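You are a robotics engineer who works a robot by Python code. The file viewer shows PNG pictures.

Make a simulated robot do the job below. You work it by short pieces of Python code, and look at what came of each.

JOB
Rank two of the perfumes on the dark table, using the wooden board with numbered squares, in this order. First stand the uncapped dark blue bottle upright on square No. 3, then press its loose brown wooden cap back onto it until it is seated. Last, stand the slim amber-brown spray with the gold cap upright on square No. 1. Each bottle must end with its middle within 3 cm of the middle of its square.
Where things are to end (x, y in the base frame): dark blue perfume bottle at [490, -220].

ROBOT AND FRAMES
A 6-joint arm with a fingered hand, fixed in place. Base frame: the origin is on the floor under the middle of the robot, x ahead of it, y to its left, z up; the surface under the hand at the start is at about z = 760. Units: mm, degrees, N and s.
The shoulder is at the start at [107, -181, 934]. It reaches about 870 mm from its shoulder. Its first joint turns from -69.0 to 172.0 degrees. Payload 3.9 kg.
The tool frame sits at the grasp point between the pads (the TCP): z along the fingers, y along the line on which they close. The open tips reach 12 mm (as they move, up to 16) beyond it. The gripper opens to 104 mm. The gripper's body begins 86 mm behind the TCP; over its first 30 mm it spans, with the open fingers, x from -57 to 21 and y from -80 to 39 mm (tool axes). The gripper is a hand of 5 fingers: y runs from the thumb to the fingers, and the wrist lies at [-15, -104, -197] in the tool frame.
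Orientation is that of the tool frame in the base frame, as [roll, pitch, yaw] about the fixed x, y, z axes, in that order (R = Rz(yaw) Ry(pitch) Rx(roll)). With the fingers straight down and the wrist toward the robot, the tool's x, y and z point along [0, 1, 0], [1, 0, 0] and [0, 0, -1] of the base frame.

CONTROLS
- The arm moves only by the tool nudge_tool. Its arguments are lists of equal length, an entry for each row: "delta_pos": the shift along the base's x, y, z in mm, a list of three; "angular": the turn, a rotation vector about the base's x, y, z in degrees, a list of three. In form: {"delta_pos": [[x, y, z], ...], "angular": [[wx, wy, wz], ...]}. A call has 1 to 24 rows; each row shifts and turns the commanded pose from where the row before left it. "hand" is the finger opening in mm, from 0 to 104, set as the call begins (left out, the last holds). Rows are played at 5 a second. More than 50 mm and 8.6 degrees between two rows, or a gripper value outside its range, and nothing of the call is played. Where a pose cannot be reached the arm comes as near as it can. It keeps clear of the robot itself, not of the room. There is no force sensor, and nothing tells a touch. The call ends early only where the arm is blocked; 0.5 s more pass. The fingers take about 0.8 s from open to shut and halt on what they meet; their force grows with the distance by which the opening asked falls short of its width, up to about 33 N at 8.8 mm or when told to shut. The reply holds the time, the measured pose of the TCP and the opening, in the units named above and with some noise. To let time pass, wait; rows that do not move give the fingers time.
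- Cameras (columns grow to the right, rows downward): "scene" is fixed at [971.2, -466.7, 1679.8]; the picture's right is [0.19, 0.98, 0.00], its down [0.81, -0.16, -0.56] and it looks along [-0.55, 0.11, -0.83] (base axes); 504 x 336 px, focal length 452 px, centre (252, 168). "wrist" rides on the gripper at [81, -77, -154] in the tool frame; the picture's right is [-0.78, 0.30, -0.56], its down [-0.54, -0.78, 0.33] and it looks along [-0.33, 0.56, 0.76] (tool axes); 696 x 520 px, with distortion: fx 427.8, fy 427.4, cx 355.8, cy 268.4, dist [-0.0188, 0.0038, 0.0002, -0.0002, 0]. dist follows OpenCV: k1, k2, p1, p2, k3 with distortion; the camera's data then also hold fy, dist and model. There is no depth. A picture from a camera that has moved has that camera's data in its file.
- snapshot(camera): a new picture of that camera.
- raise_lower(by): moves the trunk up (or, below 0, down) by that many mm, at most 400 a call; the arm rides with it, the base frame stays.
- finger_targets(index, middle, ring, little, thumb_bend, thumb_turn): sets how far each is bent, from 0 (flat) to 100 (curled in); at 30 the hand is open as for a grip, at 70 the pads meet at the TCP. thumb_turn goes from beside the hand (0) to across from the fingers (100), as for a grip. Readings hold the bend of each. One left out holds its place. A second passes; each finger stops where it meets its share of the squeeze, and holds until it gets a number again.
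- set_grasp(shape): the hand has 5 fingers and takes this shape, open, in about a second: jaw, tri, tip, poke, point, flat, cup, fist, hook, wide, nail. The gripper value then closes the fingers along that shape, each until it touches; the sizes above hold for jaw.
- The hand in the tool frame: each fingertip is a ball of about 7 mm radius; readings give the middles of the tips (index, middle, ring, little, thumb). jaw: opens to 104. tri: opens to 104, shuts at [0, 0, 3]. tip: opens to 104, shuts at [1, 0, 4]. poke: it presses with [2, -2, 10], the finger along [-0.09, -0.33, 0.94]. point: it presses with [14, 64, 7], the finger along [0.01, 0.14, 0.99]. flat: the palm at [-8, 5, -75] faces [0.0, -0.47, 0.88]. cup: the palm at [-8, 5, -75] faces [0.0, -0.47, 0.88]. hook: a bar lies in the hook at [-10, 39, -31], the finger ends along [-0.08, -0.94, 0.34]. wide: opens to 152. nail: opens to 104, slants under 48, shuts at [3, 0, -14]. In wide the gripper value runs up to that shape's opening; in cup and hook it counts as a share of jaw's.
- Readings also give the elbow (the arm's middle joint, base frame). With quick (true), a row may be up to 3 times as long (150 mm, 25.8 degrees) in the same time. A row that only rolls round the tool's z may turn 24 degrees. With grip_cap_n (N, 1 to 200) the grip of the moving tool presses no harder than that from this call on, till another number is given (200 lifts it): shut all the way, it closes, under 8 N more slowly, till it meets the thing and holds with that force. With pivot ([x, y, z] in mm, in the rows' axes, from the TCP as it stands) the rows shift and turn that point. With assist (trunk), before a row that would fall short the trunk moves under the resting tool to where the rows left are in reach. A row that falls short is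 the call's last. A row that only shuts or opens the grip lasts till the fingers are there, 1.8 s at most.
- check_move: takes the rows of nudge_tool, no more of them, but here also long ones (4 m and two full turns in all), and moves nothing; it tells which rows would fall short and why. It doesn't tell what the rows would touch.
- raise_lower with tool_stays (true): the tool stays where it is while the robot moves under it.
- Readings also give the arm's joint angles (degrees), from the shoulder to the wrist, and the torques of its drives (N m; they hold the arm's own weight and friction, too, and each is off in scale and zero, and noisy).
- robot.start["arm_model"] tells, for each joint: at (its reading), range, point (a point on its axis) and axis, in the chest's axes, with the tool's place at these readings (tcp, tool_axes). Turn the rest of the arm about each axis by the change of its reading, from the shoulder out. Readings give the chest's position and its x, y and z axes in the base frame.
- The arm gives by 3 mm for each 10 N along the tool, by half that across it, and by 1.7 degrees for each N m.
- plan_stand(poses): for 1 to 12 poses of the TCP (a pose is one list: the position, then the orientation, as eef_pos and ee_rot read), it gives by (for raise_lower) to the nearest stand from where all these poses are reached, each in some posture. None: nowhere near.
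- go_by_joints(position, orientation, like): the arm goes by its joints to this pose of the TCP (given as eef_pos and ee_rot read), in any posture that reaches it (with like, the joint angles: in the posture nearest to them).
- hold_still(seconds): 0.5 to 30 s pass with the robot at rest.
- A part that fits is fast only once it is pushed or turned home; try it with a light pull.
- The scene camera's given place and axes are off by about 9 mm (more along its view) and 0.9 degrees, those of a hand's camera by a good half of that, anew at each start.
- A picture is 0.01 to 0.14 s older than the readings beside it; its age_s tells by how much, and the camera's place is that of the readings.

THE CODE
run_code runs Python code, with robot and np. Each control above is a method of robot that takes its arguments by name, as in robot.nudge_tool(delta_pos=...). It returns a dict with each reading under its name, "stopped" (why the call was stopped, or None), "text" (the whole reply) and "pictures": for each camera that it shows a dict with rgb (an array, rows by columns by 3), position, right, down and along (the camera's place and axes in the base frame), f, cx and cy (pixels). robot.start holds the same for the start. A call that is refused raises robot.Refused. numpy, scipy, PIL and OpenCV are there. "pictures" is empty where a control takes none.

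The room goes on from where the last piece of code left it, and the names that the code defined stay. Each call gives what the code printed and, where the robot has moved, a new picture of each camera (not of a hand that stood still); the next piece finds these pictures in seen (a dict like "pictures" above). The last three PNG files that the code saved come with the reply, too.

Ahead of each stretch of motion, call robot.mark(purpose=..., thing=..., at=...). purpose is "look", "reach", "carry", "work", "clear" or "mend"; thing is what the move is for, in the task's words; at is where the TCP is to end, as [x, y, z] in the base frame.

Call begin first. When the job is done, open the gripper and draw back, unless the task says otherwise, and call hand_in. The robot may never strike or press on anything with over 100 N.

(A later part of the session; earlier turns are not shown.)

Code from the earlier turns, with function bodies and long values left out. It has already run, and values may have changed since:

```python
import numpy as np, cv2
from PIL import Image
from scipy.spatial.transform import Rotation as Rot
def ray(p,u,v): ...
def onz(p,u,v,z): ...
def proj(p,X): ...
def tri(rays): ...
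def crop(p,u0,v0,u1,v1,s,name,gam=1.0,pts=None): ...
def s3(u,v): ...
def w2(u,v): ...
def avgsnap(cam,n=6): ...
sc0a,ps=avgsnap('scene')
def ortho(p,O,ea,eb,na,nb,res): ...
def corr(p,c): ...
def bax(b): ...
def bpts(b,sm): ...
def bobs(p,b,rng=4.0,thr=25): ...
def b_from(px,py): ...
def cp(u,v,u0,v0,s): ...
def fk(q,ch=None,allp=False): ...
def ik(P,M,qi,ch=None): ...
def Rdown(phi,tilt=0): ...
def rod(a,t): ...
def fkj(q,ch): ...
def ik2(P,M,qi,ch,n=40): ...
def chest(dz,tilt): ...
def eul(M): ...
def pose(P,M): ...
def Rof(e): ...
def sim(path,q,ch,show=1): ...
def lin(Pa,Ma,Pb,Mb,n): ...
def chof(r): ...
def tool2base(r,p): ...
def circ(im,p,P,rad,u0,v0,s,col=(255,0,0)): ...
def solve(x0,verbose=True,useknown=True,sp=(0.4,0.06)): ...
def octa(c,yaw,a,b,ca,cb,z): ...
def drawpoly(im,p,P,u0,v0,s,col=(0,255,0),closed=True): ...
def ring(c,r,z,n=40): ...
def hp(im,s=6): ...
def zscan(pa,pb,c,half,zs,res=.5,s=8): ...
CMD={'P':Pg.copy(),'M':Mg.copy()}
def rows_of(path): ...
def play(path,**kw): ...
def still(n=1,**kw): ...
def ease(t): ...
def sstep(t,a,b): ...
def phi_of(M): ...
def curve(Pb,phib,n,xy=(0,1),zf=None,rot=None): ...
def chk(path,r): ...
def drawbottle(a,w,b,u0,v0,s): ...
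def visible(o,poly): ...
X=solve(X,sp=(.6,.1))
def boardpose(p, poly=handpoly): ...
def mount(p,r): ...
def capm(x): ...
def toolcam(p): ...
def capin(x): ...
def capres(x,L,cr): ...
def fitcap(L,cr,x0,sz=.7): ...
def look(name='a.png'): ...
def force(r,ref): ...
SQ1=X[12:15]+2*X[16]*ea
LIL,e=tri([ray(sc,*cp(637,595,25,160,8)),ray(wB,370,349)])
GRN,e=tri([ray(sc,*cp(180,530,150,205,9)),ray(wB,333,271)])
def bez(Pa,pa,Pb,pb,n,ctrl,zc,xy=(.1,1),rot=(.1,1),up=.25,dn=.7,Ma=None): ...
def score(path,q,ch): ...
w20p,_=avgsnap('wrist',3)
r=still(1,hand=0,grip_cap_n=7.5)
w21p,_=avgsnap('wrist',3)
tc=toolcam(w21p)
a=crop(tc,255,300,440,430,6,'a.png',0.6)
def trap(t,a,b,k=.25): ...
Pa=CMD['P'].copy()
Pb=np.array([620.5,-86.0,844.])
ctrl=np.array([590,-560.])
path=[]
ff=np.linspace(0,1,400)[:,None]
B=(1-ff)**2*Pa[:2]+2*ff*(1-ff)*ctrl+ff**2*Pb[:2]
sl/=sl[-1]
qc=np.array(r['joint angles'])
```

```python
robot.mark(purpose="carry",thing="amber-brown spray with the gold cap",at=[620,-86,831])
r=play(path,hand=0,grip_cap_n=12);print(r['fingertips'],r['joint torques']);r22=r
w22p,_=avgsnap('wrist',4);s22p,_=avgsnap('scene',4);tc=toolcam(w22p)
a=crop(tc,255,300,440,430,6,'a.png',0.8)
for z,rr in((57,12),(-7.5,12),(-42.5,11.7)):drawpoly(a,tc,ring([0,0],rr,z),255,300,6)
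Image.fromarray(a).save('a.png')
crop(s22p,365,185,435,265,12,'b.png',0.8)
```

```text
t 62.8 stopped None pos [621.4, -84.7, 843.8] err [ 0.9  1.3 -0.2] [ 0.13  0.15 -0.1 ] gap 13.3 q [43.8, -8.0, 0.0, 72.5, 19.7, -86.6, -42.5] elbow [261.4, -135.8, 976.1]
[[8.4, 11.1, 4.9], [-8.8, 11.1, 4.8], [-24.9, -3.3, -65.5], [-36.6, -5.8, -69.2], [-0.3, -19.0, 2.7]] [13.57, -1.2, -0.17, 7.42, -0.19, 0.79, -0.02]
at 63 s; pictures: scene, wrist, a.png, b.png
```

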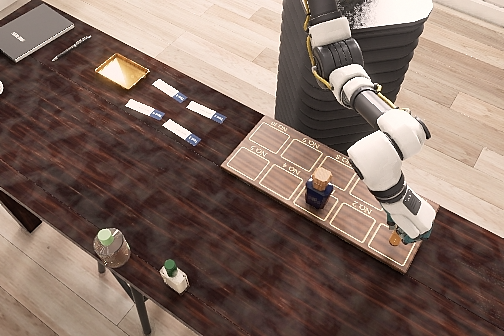

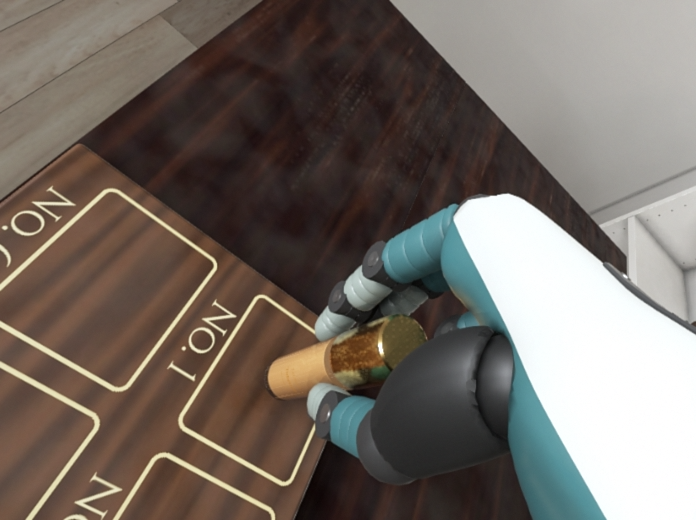

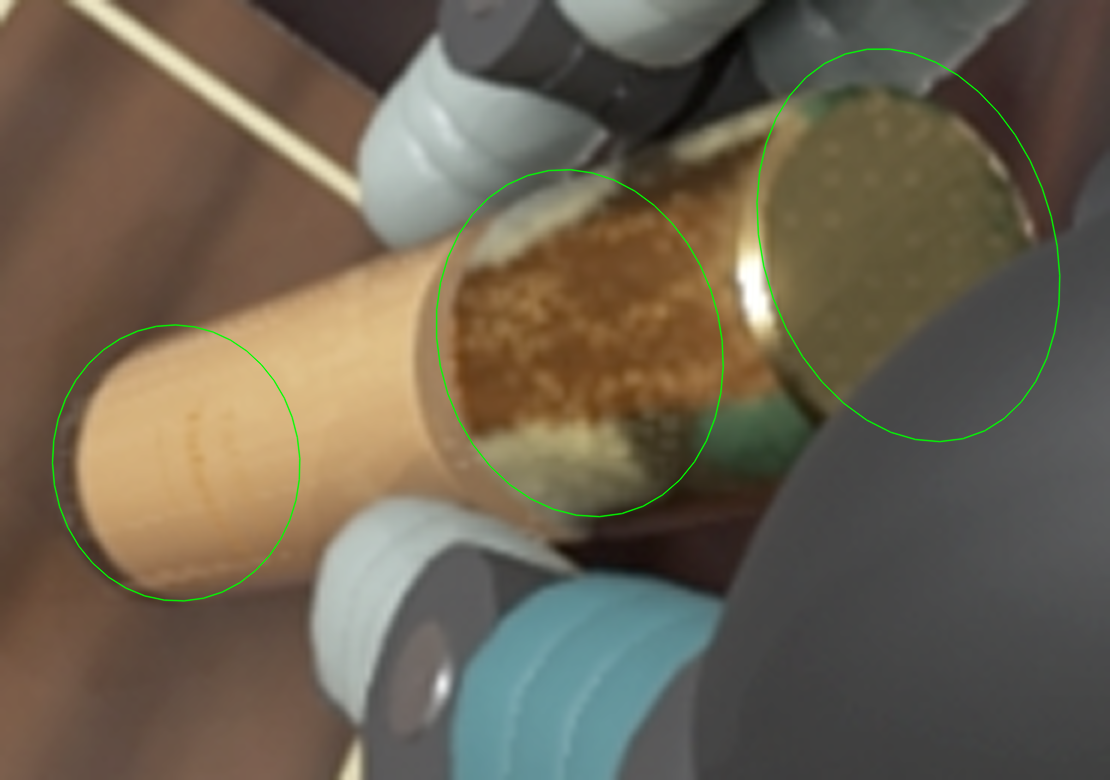

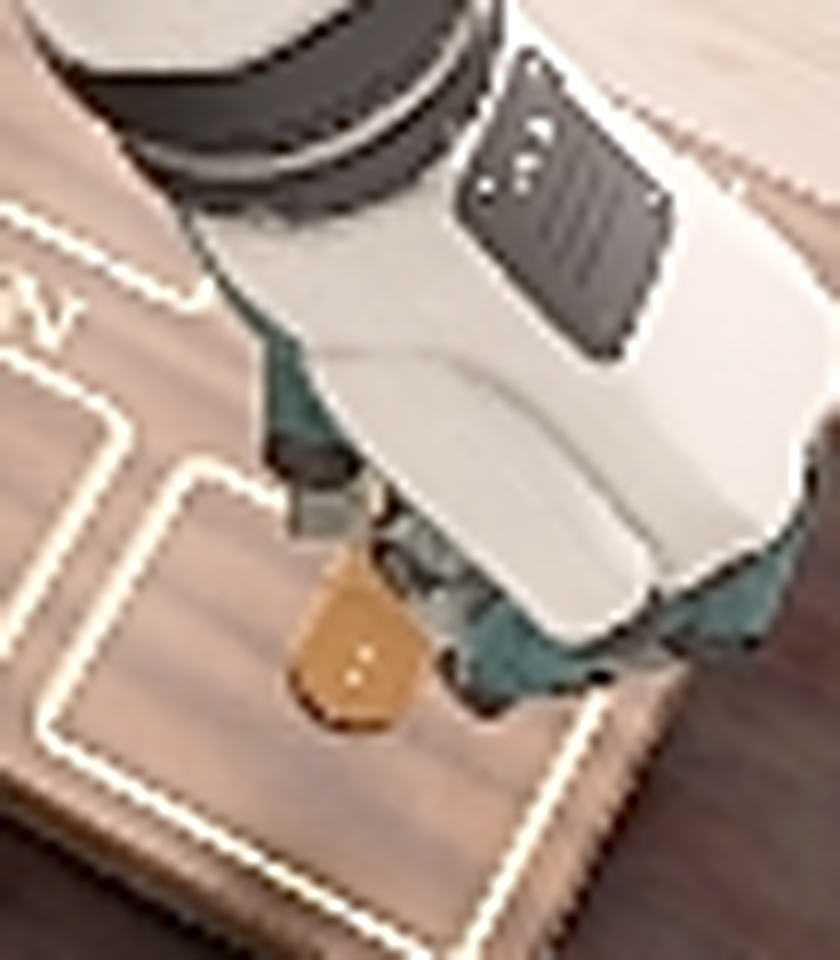

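```python
poly22=[(260,400),(262,360),(312,335),(312,310),(365,240),(460,195),(696,195),(696,520),(340,470),(305,430)]
w22,P22,M22,n,e=boardpose(w22p,poly22);print(P22.round(2),eul(M22).round(2),n,e)
bt=np.array([0,-.3,57.]);Bw=P22+M22@bt;up=M22@np.array([0.003,-.026,-1]);up/=np.linalg.norm(up);dR=np.cross(up,[0,0,1]);print('bottom',Bw.round(1),np.degrees(dR).round(2))
Pc,Mc=CMD['P'].copy(),CMD['M'].copy();lever=Mc@bt;d=SQ1-Bw-[0,0,1.0];path=[]
for t in np.linspace(0,1,6)[1:]:
    g=sstep(t,0,.6);Rr=Rot.from_rotvec(dR*g).as_matrix()
    path.append((Pc+lever+np.r_[d[:2]*g,d[2]*ease(t)]-Rr@lever,Rr@Mc))
r=play(path);print(r['fingertips'],r['joint torques'])
w23p,_=avgsnap('wrist',4);w23,P23,M23,n,e=boardpose(w23p,poly22);print('bottom',(P23+M23@bt).round(2),n,e,'sq1',SQ1.round(1))
a=crop(w23,255,300,440,430,6,'a.png',0.8)
for z,rr in((774.3,12),(774.3+64.5,12),(774.3+99.6,11.7)):drawpoly(a,w23,ring(SQ1,rr,z),255,300,6)
Image.fromarray(a).save('a.png')
```

```text
[620.77 -85.32 842.88] [-179.9    -0.26  139.81] 48 0.023
bottom [620.3 -85.5 785.9] [-1.12  0.83  0.  ]
t 64.3 stopped None pos [618.6, -86.1, 831.4] err [-0.6  0.9  0. ] [ 0.47  0.11 -0.1 ] gap 13.3 q [43.4, -8.1, 0.0, 71.3, 18.8, -85.8, -43.1] elbow [258.9, -134.3, 976.8]
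[[8.4, 11.1, 4.9], [-8.8, 11.1, 4.8], [-24.9, -3.3, -65.5], [-36.6, -5.8, -69.2], [-0.3, -19.0, 2.7]] [13.28, -1.12, -0.2, 7.33, -0.21, 0.73, -0.03]
bottom [617.25 -87.23 774.56] 52 0.03 sq1 [618.2 -87.5 774.3]
at 64 s; pictures: scene, wrist, a.png
```

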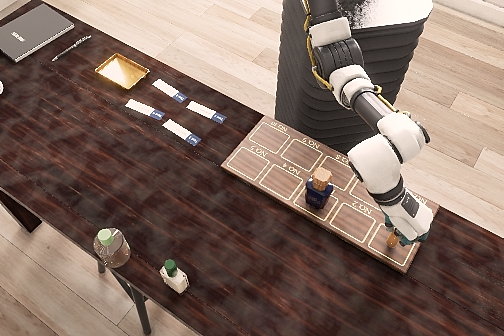

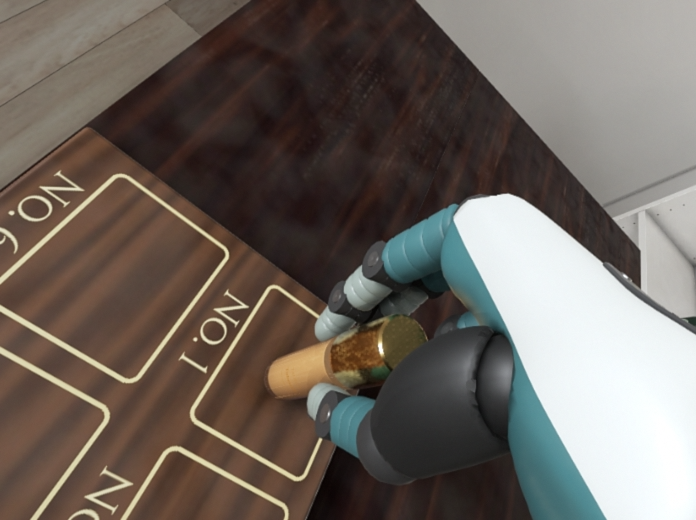

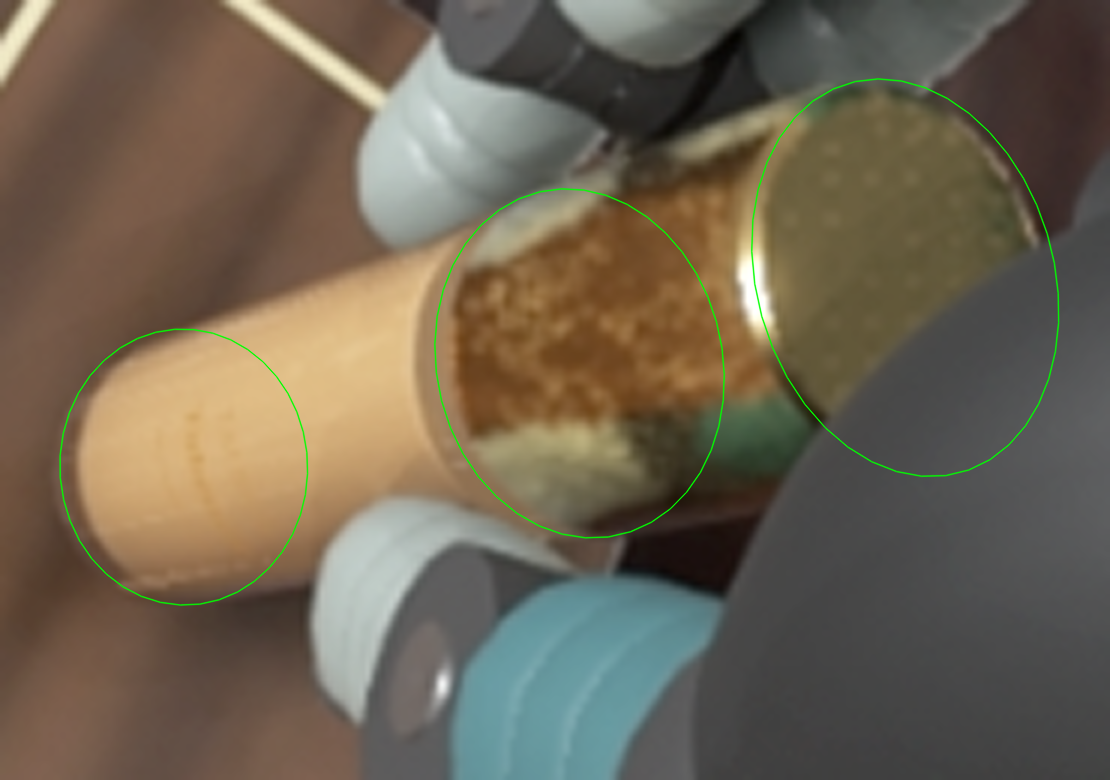

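```python
r=play([(CMD['P']-[0,0,.8],CMD['M'])]);print(r['joint torques'])
robot.mark(purpose="clear",thing="amber-brown spray with the gold cap",at=[619,-87,831])
r=still(1,hand=70);print(r['fingertips'],r['joint torques'])
w24p,_=avgsnap('wrist',4);w24,P24,M24,n,e=boardpose(w24p,[(260,400),(262,360),(330,330),(335,260),(380,215),(460,195),(696,195),(696,520),(280,520),(275,440)])
a=crop(w24,255,290,440,430,6,'a.png',0.8)
for z,rr in((774.3,12),(774.3+64.5,12),(774.3+99.6,11.7)):drawpoly(a,w24,ring(SQ1,rr,z),255,290,6)
Image.fromarray(a).save('a.png')
```

```text
t 64.9 stopped None pos [620.0, -88.2, 830.9] err [ 0.8 -1.2  0.3] [ 0.47  0.11 -0.1 ] gap 13.3 q [43.4, -8.0, 0.0, 71.2, 18.9, -85.7, -43.1] elbow [261.7, -134.3, 973.0]
[12.71, -1.26, -0.12, 7.52, -0.24, 0.71, -0.01]
t 66.6 stopped None pos [619.9, -88.1, 831.1] err [ 0.7 -1.1  0.5] [ 0.47  0.11 -0.1 ] gap 69.7 q [43.4, -8.0, 0.0, 71.2, 18.9, -85.7, -43.1] elbow [261.7, -134.3, 973.0]
[[8.8, 41.9, 3.9], [-9.5, 41.8, 3.1], [-24.9, -5.4, -56.9], [-36.5, -7.7, -62.2], [0.3, -42.2, 3.2]] [12.78, -1.64, -0.23, 7.32, -0.27, 0.58, 0.0]
at 67 s; pictures: scene, wrist, a.png
```

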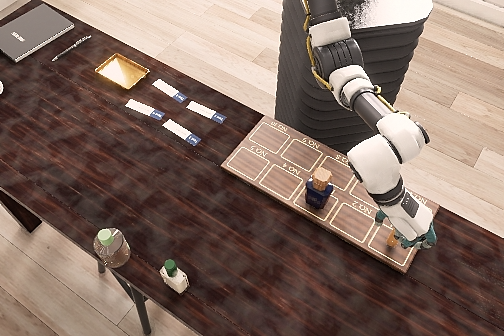

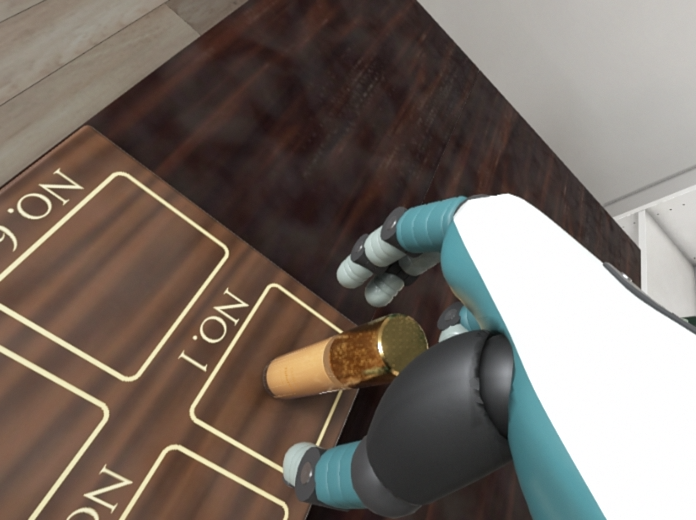

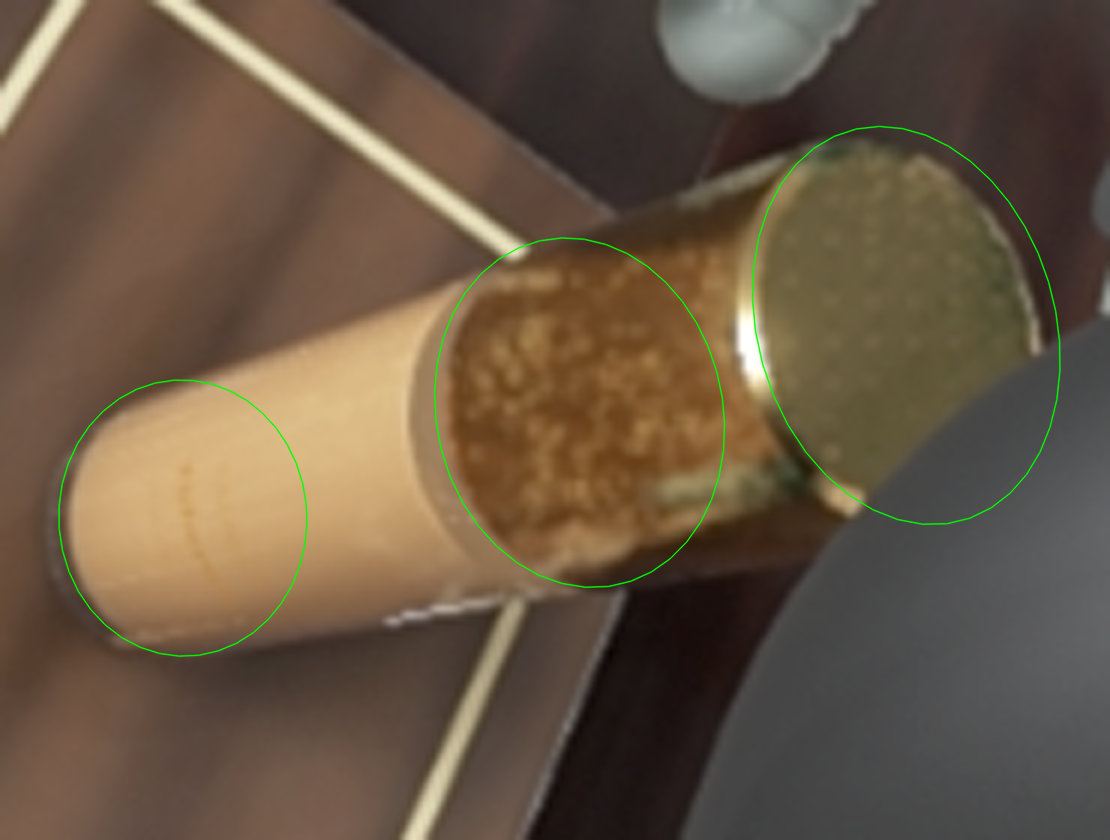

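```python
Pb=np.array([655,-135,975.]);robot.mark(purpose="clear",thing="amber-brown spray with the gold cap",at=Pb.tolist())
Pa,Ma=CMD['P'].copy(),CMD['M'].copy();rv=Rot.from_matrix(Rdown(48,-5)@Ma.T).as_rotvec()
path=[(Pa+(Pb-Pa)*np.array([sstep(t,.25,1),sstep(t,.25,1),ease(t)]),Rot.from_rotvec(rv*sstep(t,.35,1)).as_matrix()@Ma) for t in np.linspace(0,1,10)[1:]]
print([((np.r_[SQ1[:2],874]-p)@m).round(0).tolist() for p,m in path]);sc_=score(path,np.array(r['joint angles']),chof(r));print(sc_)
if sc_['e']<1:
    r=play(path,hand=90)
```

```text
[[0.0, -2.0, -38.0], [0.0, -2.0, -25.0], [2.0, -1.0, -6.0], [10.0, 1.0, 17.0], [22.0, 4.0, 41.0], [35.0, 4.0, 64.0], [47.0, 4.0, 83.0], [56.0, 3.0, 97.0], [59.0, 2.0, 102.0]]
{'e': np.float64(0.0), 'sv': 94, 'mg': 15, 'dq': 3, 'el': 975, 'j2': 0}
t 69.0 stopped None pos [655.5, -134.4, 974.4] err [ 0.5  0.6 -0.6] [-0.07  0.07 -0.  ] gap 90.2 q [55.8, -0.5, 0.0, 75.3, 29.4, -95.7, -36.3] elbow [306.4, -177.0, 1028.0]
at 69 s; pictures: scene, wrist
```

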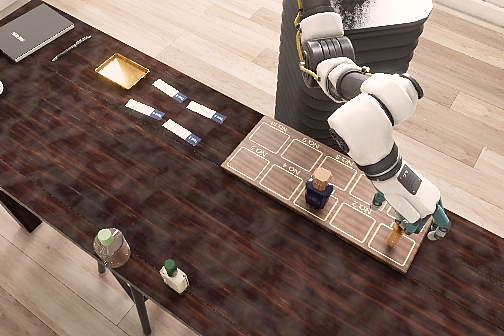

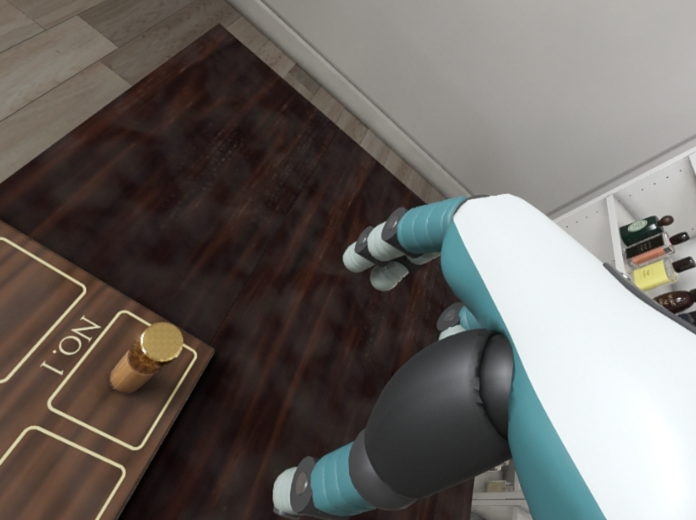

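```python
wf,_=avgsnap('wrist',4);sf,_=avgsnap('scene',6);sc=corr(sf,X[:6]);w=corr(wf,X[6:12])
A_=onz(w,161.5,341.5,873.9);print('amber top',A_.round(1),'off',np.linalg.norm(A_[:2]-SQ1[:2]).round(1))
B_=onz(sc,*cp(440,263,295,158,16),880.4);print('blue cap top',B_.round(1),'off sq3',np.linalg.norm(B_[:2]-X[12:14]).round(1),'off given',np.linalg.norm(B_[:2]-[490,-220]).round(1))
crop(sc,280,150,440,280,7,'a.png',0.8)
C=np.stack([sc0a['rgb'].mean(2),sf['rgb'].mean(2),sf['rgb'].mean(2)],2).astype(np.uint8);Image.fromarray(C).resize((1260,840),Image.LANCZOS).save('b.png')
```

```text
amber top [614.8 -89.1 873.9] off 3.7
blue cap top [ 482.  -218.8  880.4] off sq3 4.0 off given 8.1
at 69 s; pictures: a.png, b.png
```

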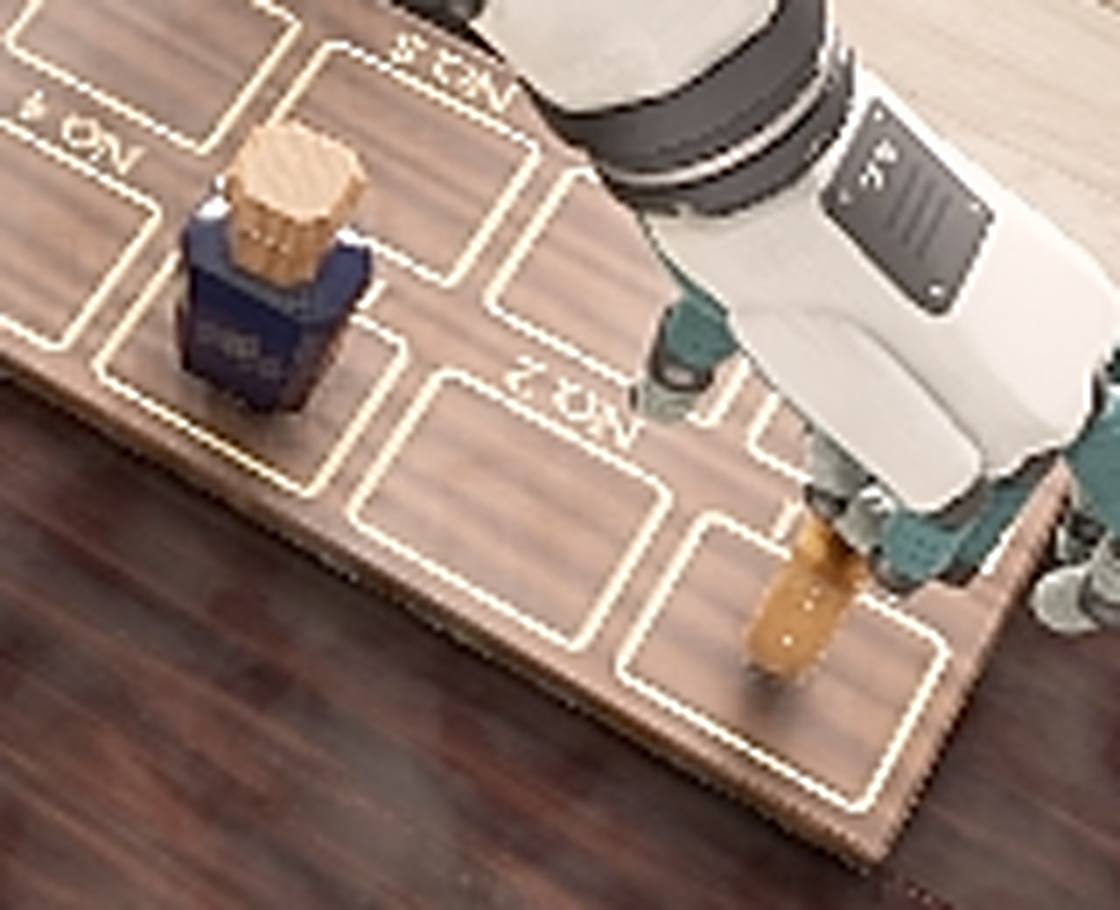

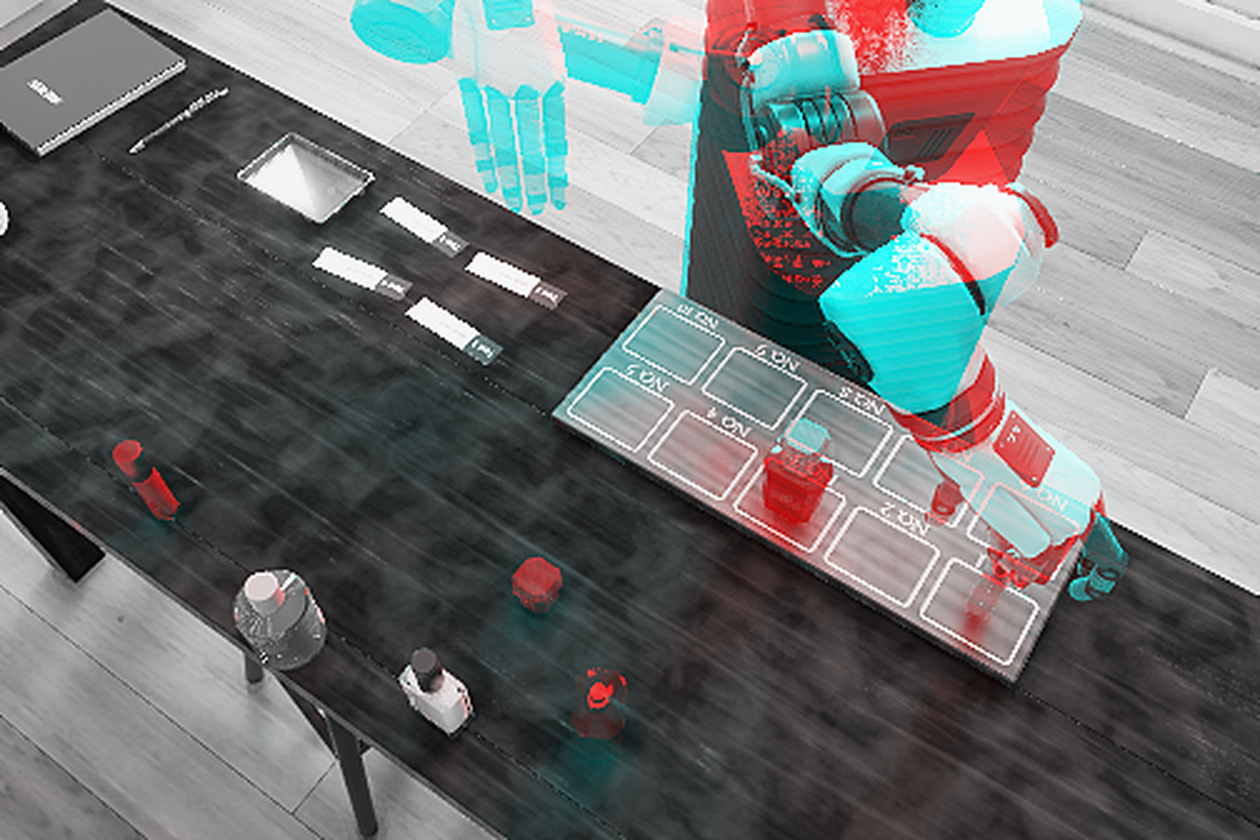

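Request:
hand_in()

```text
Handed in.
```

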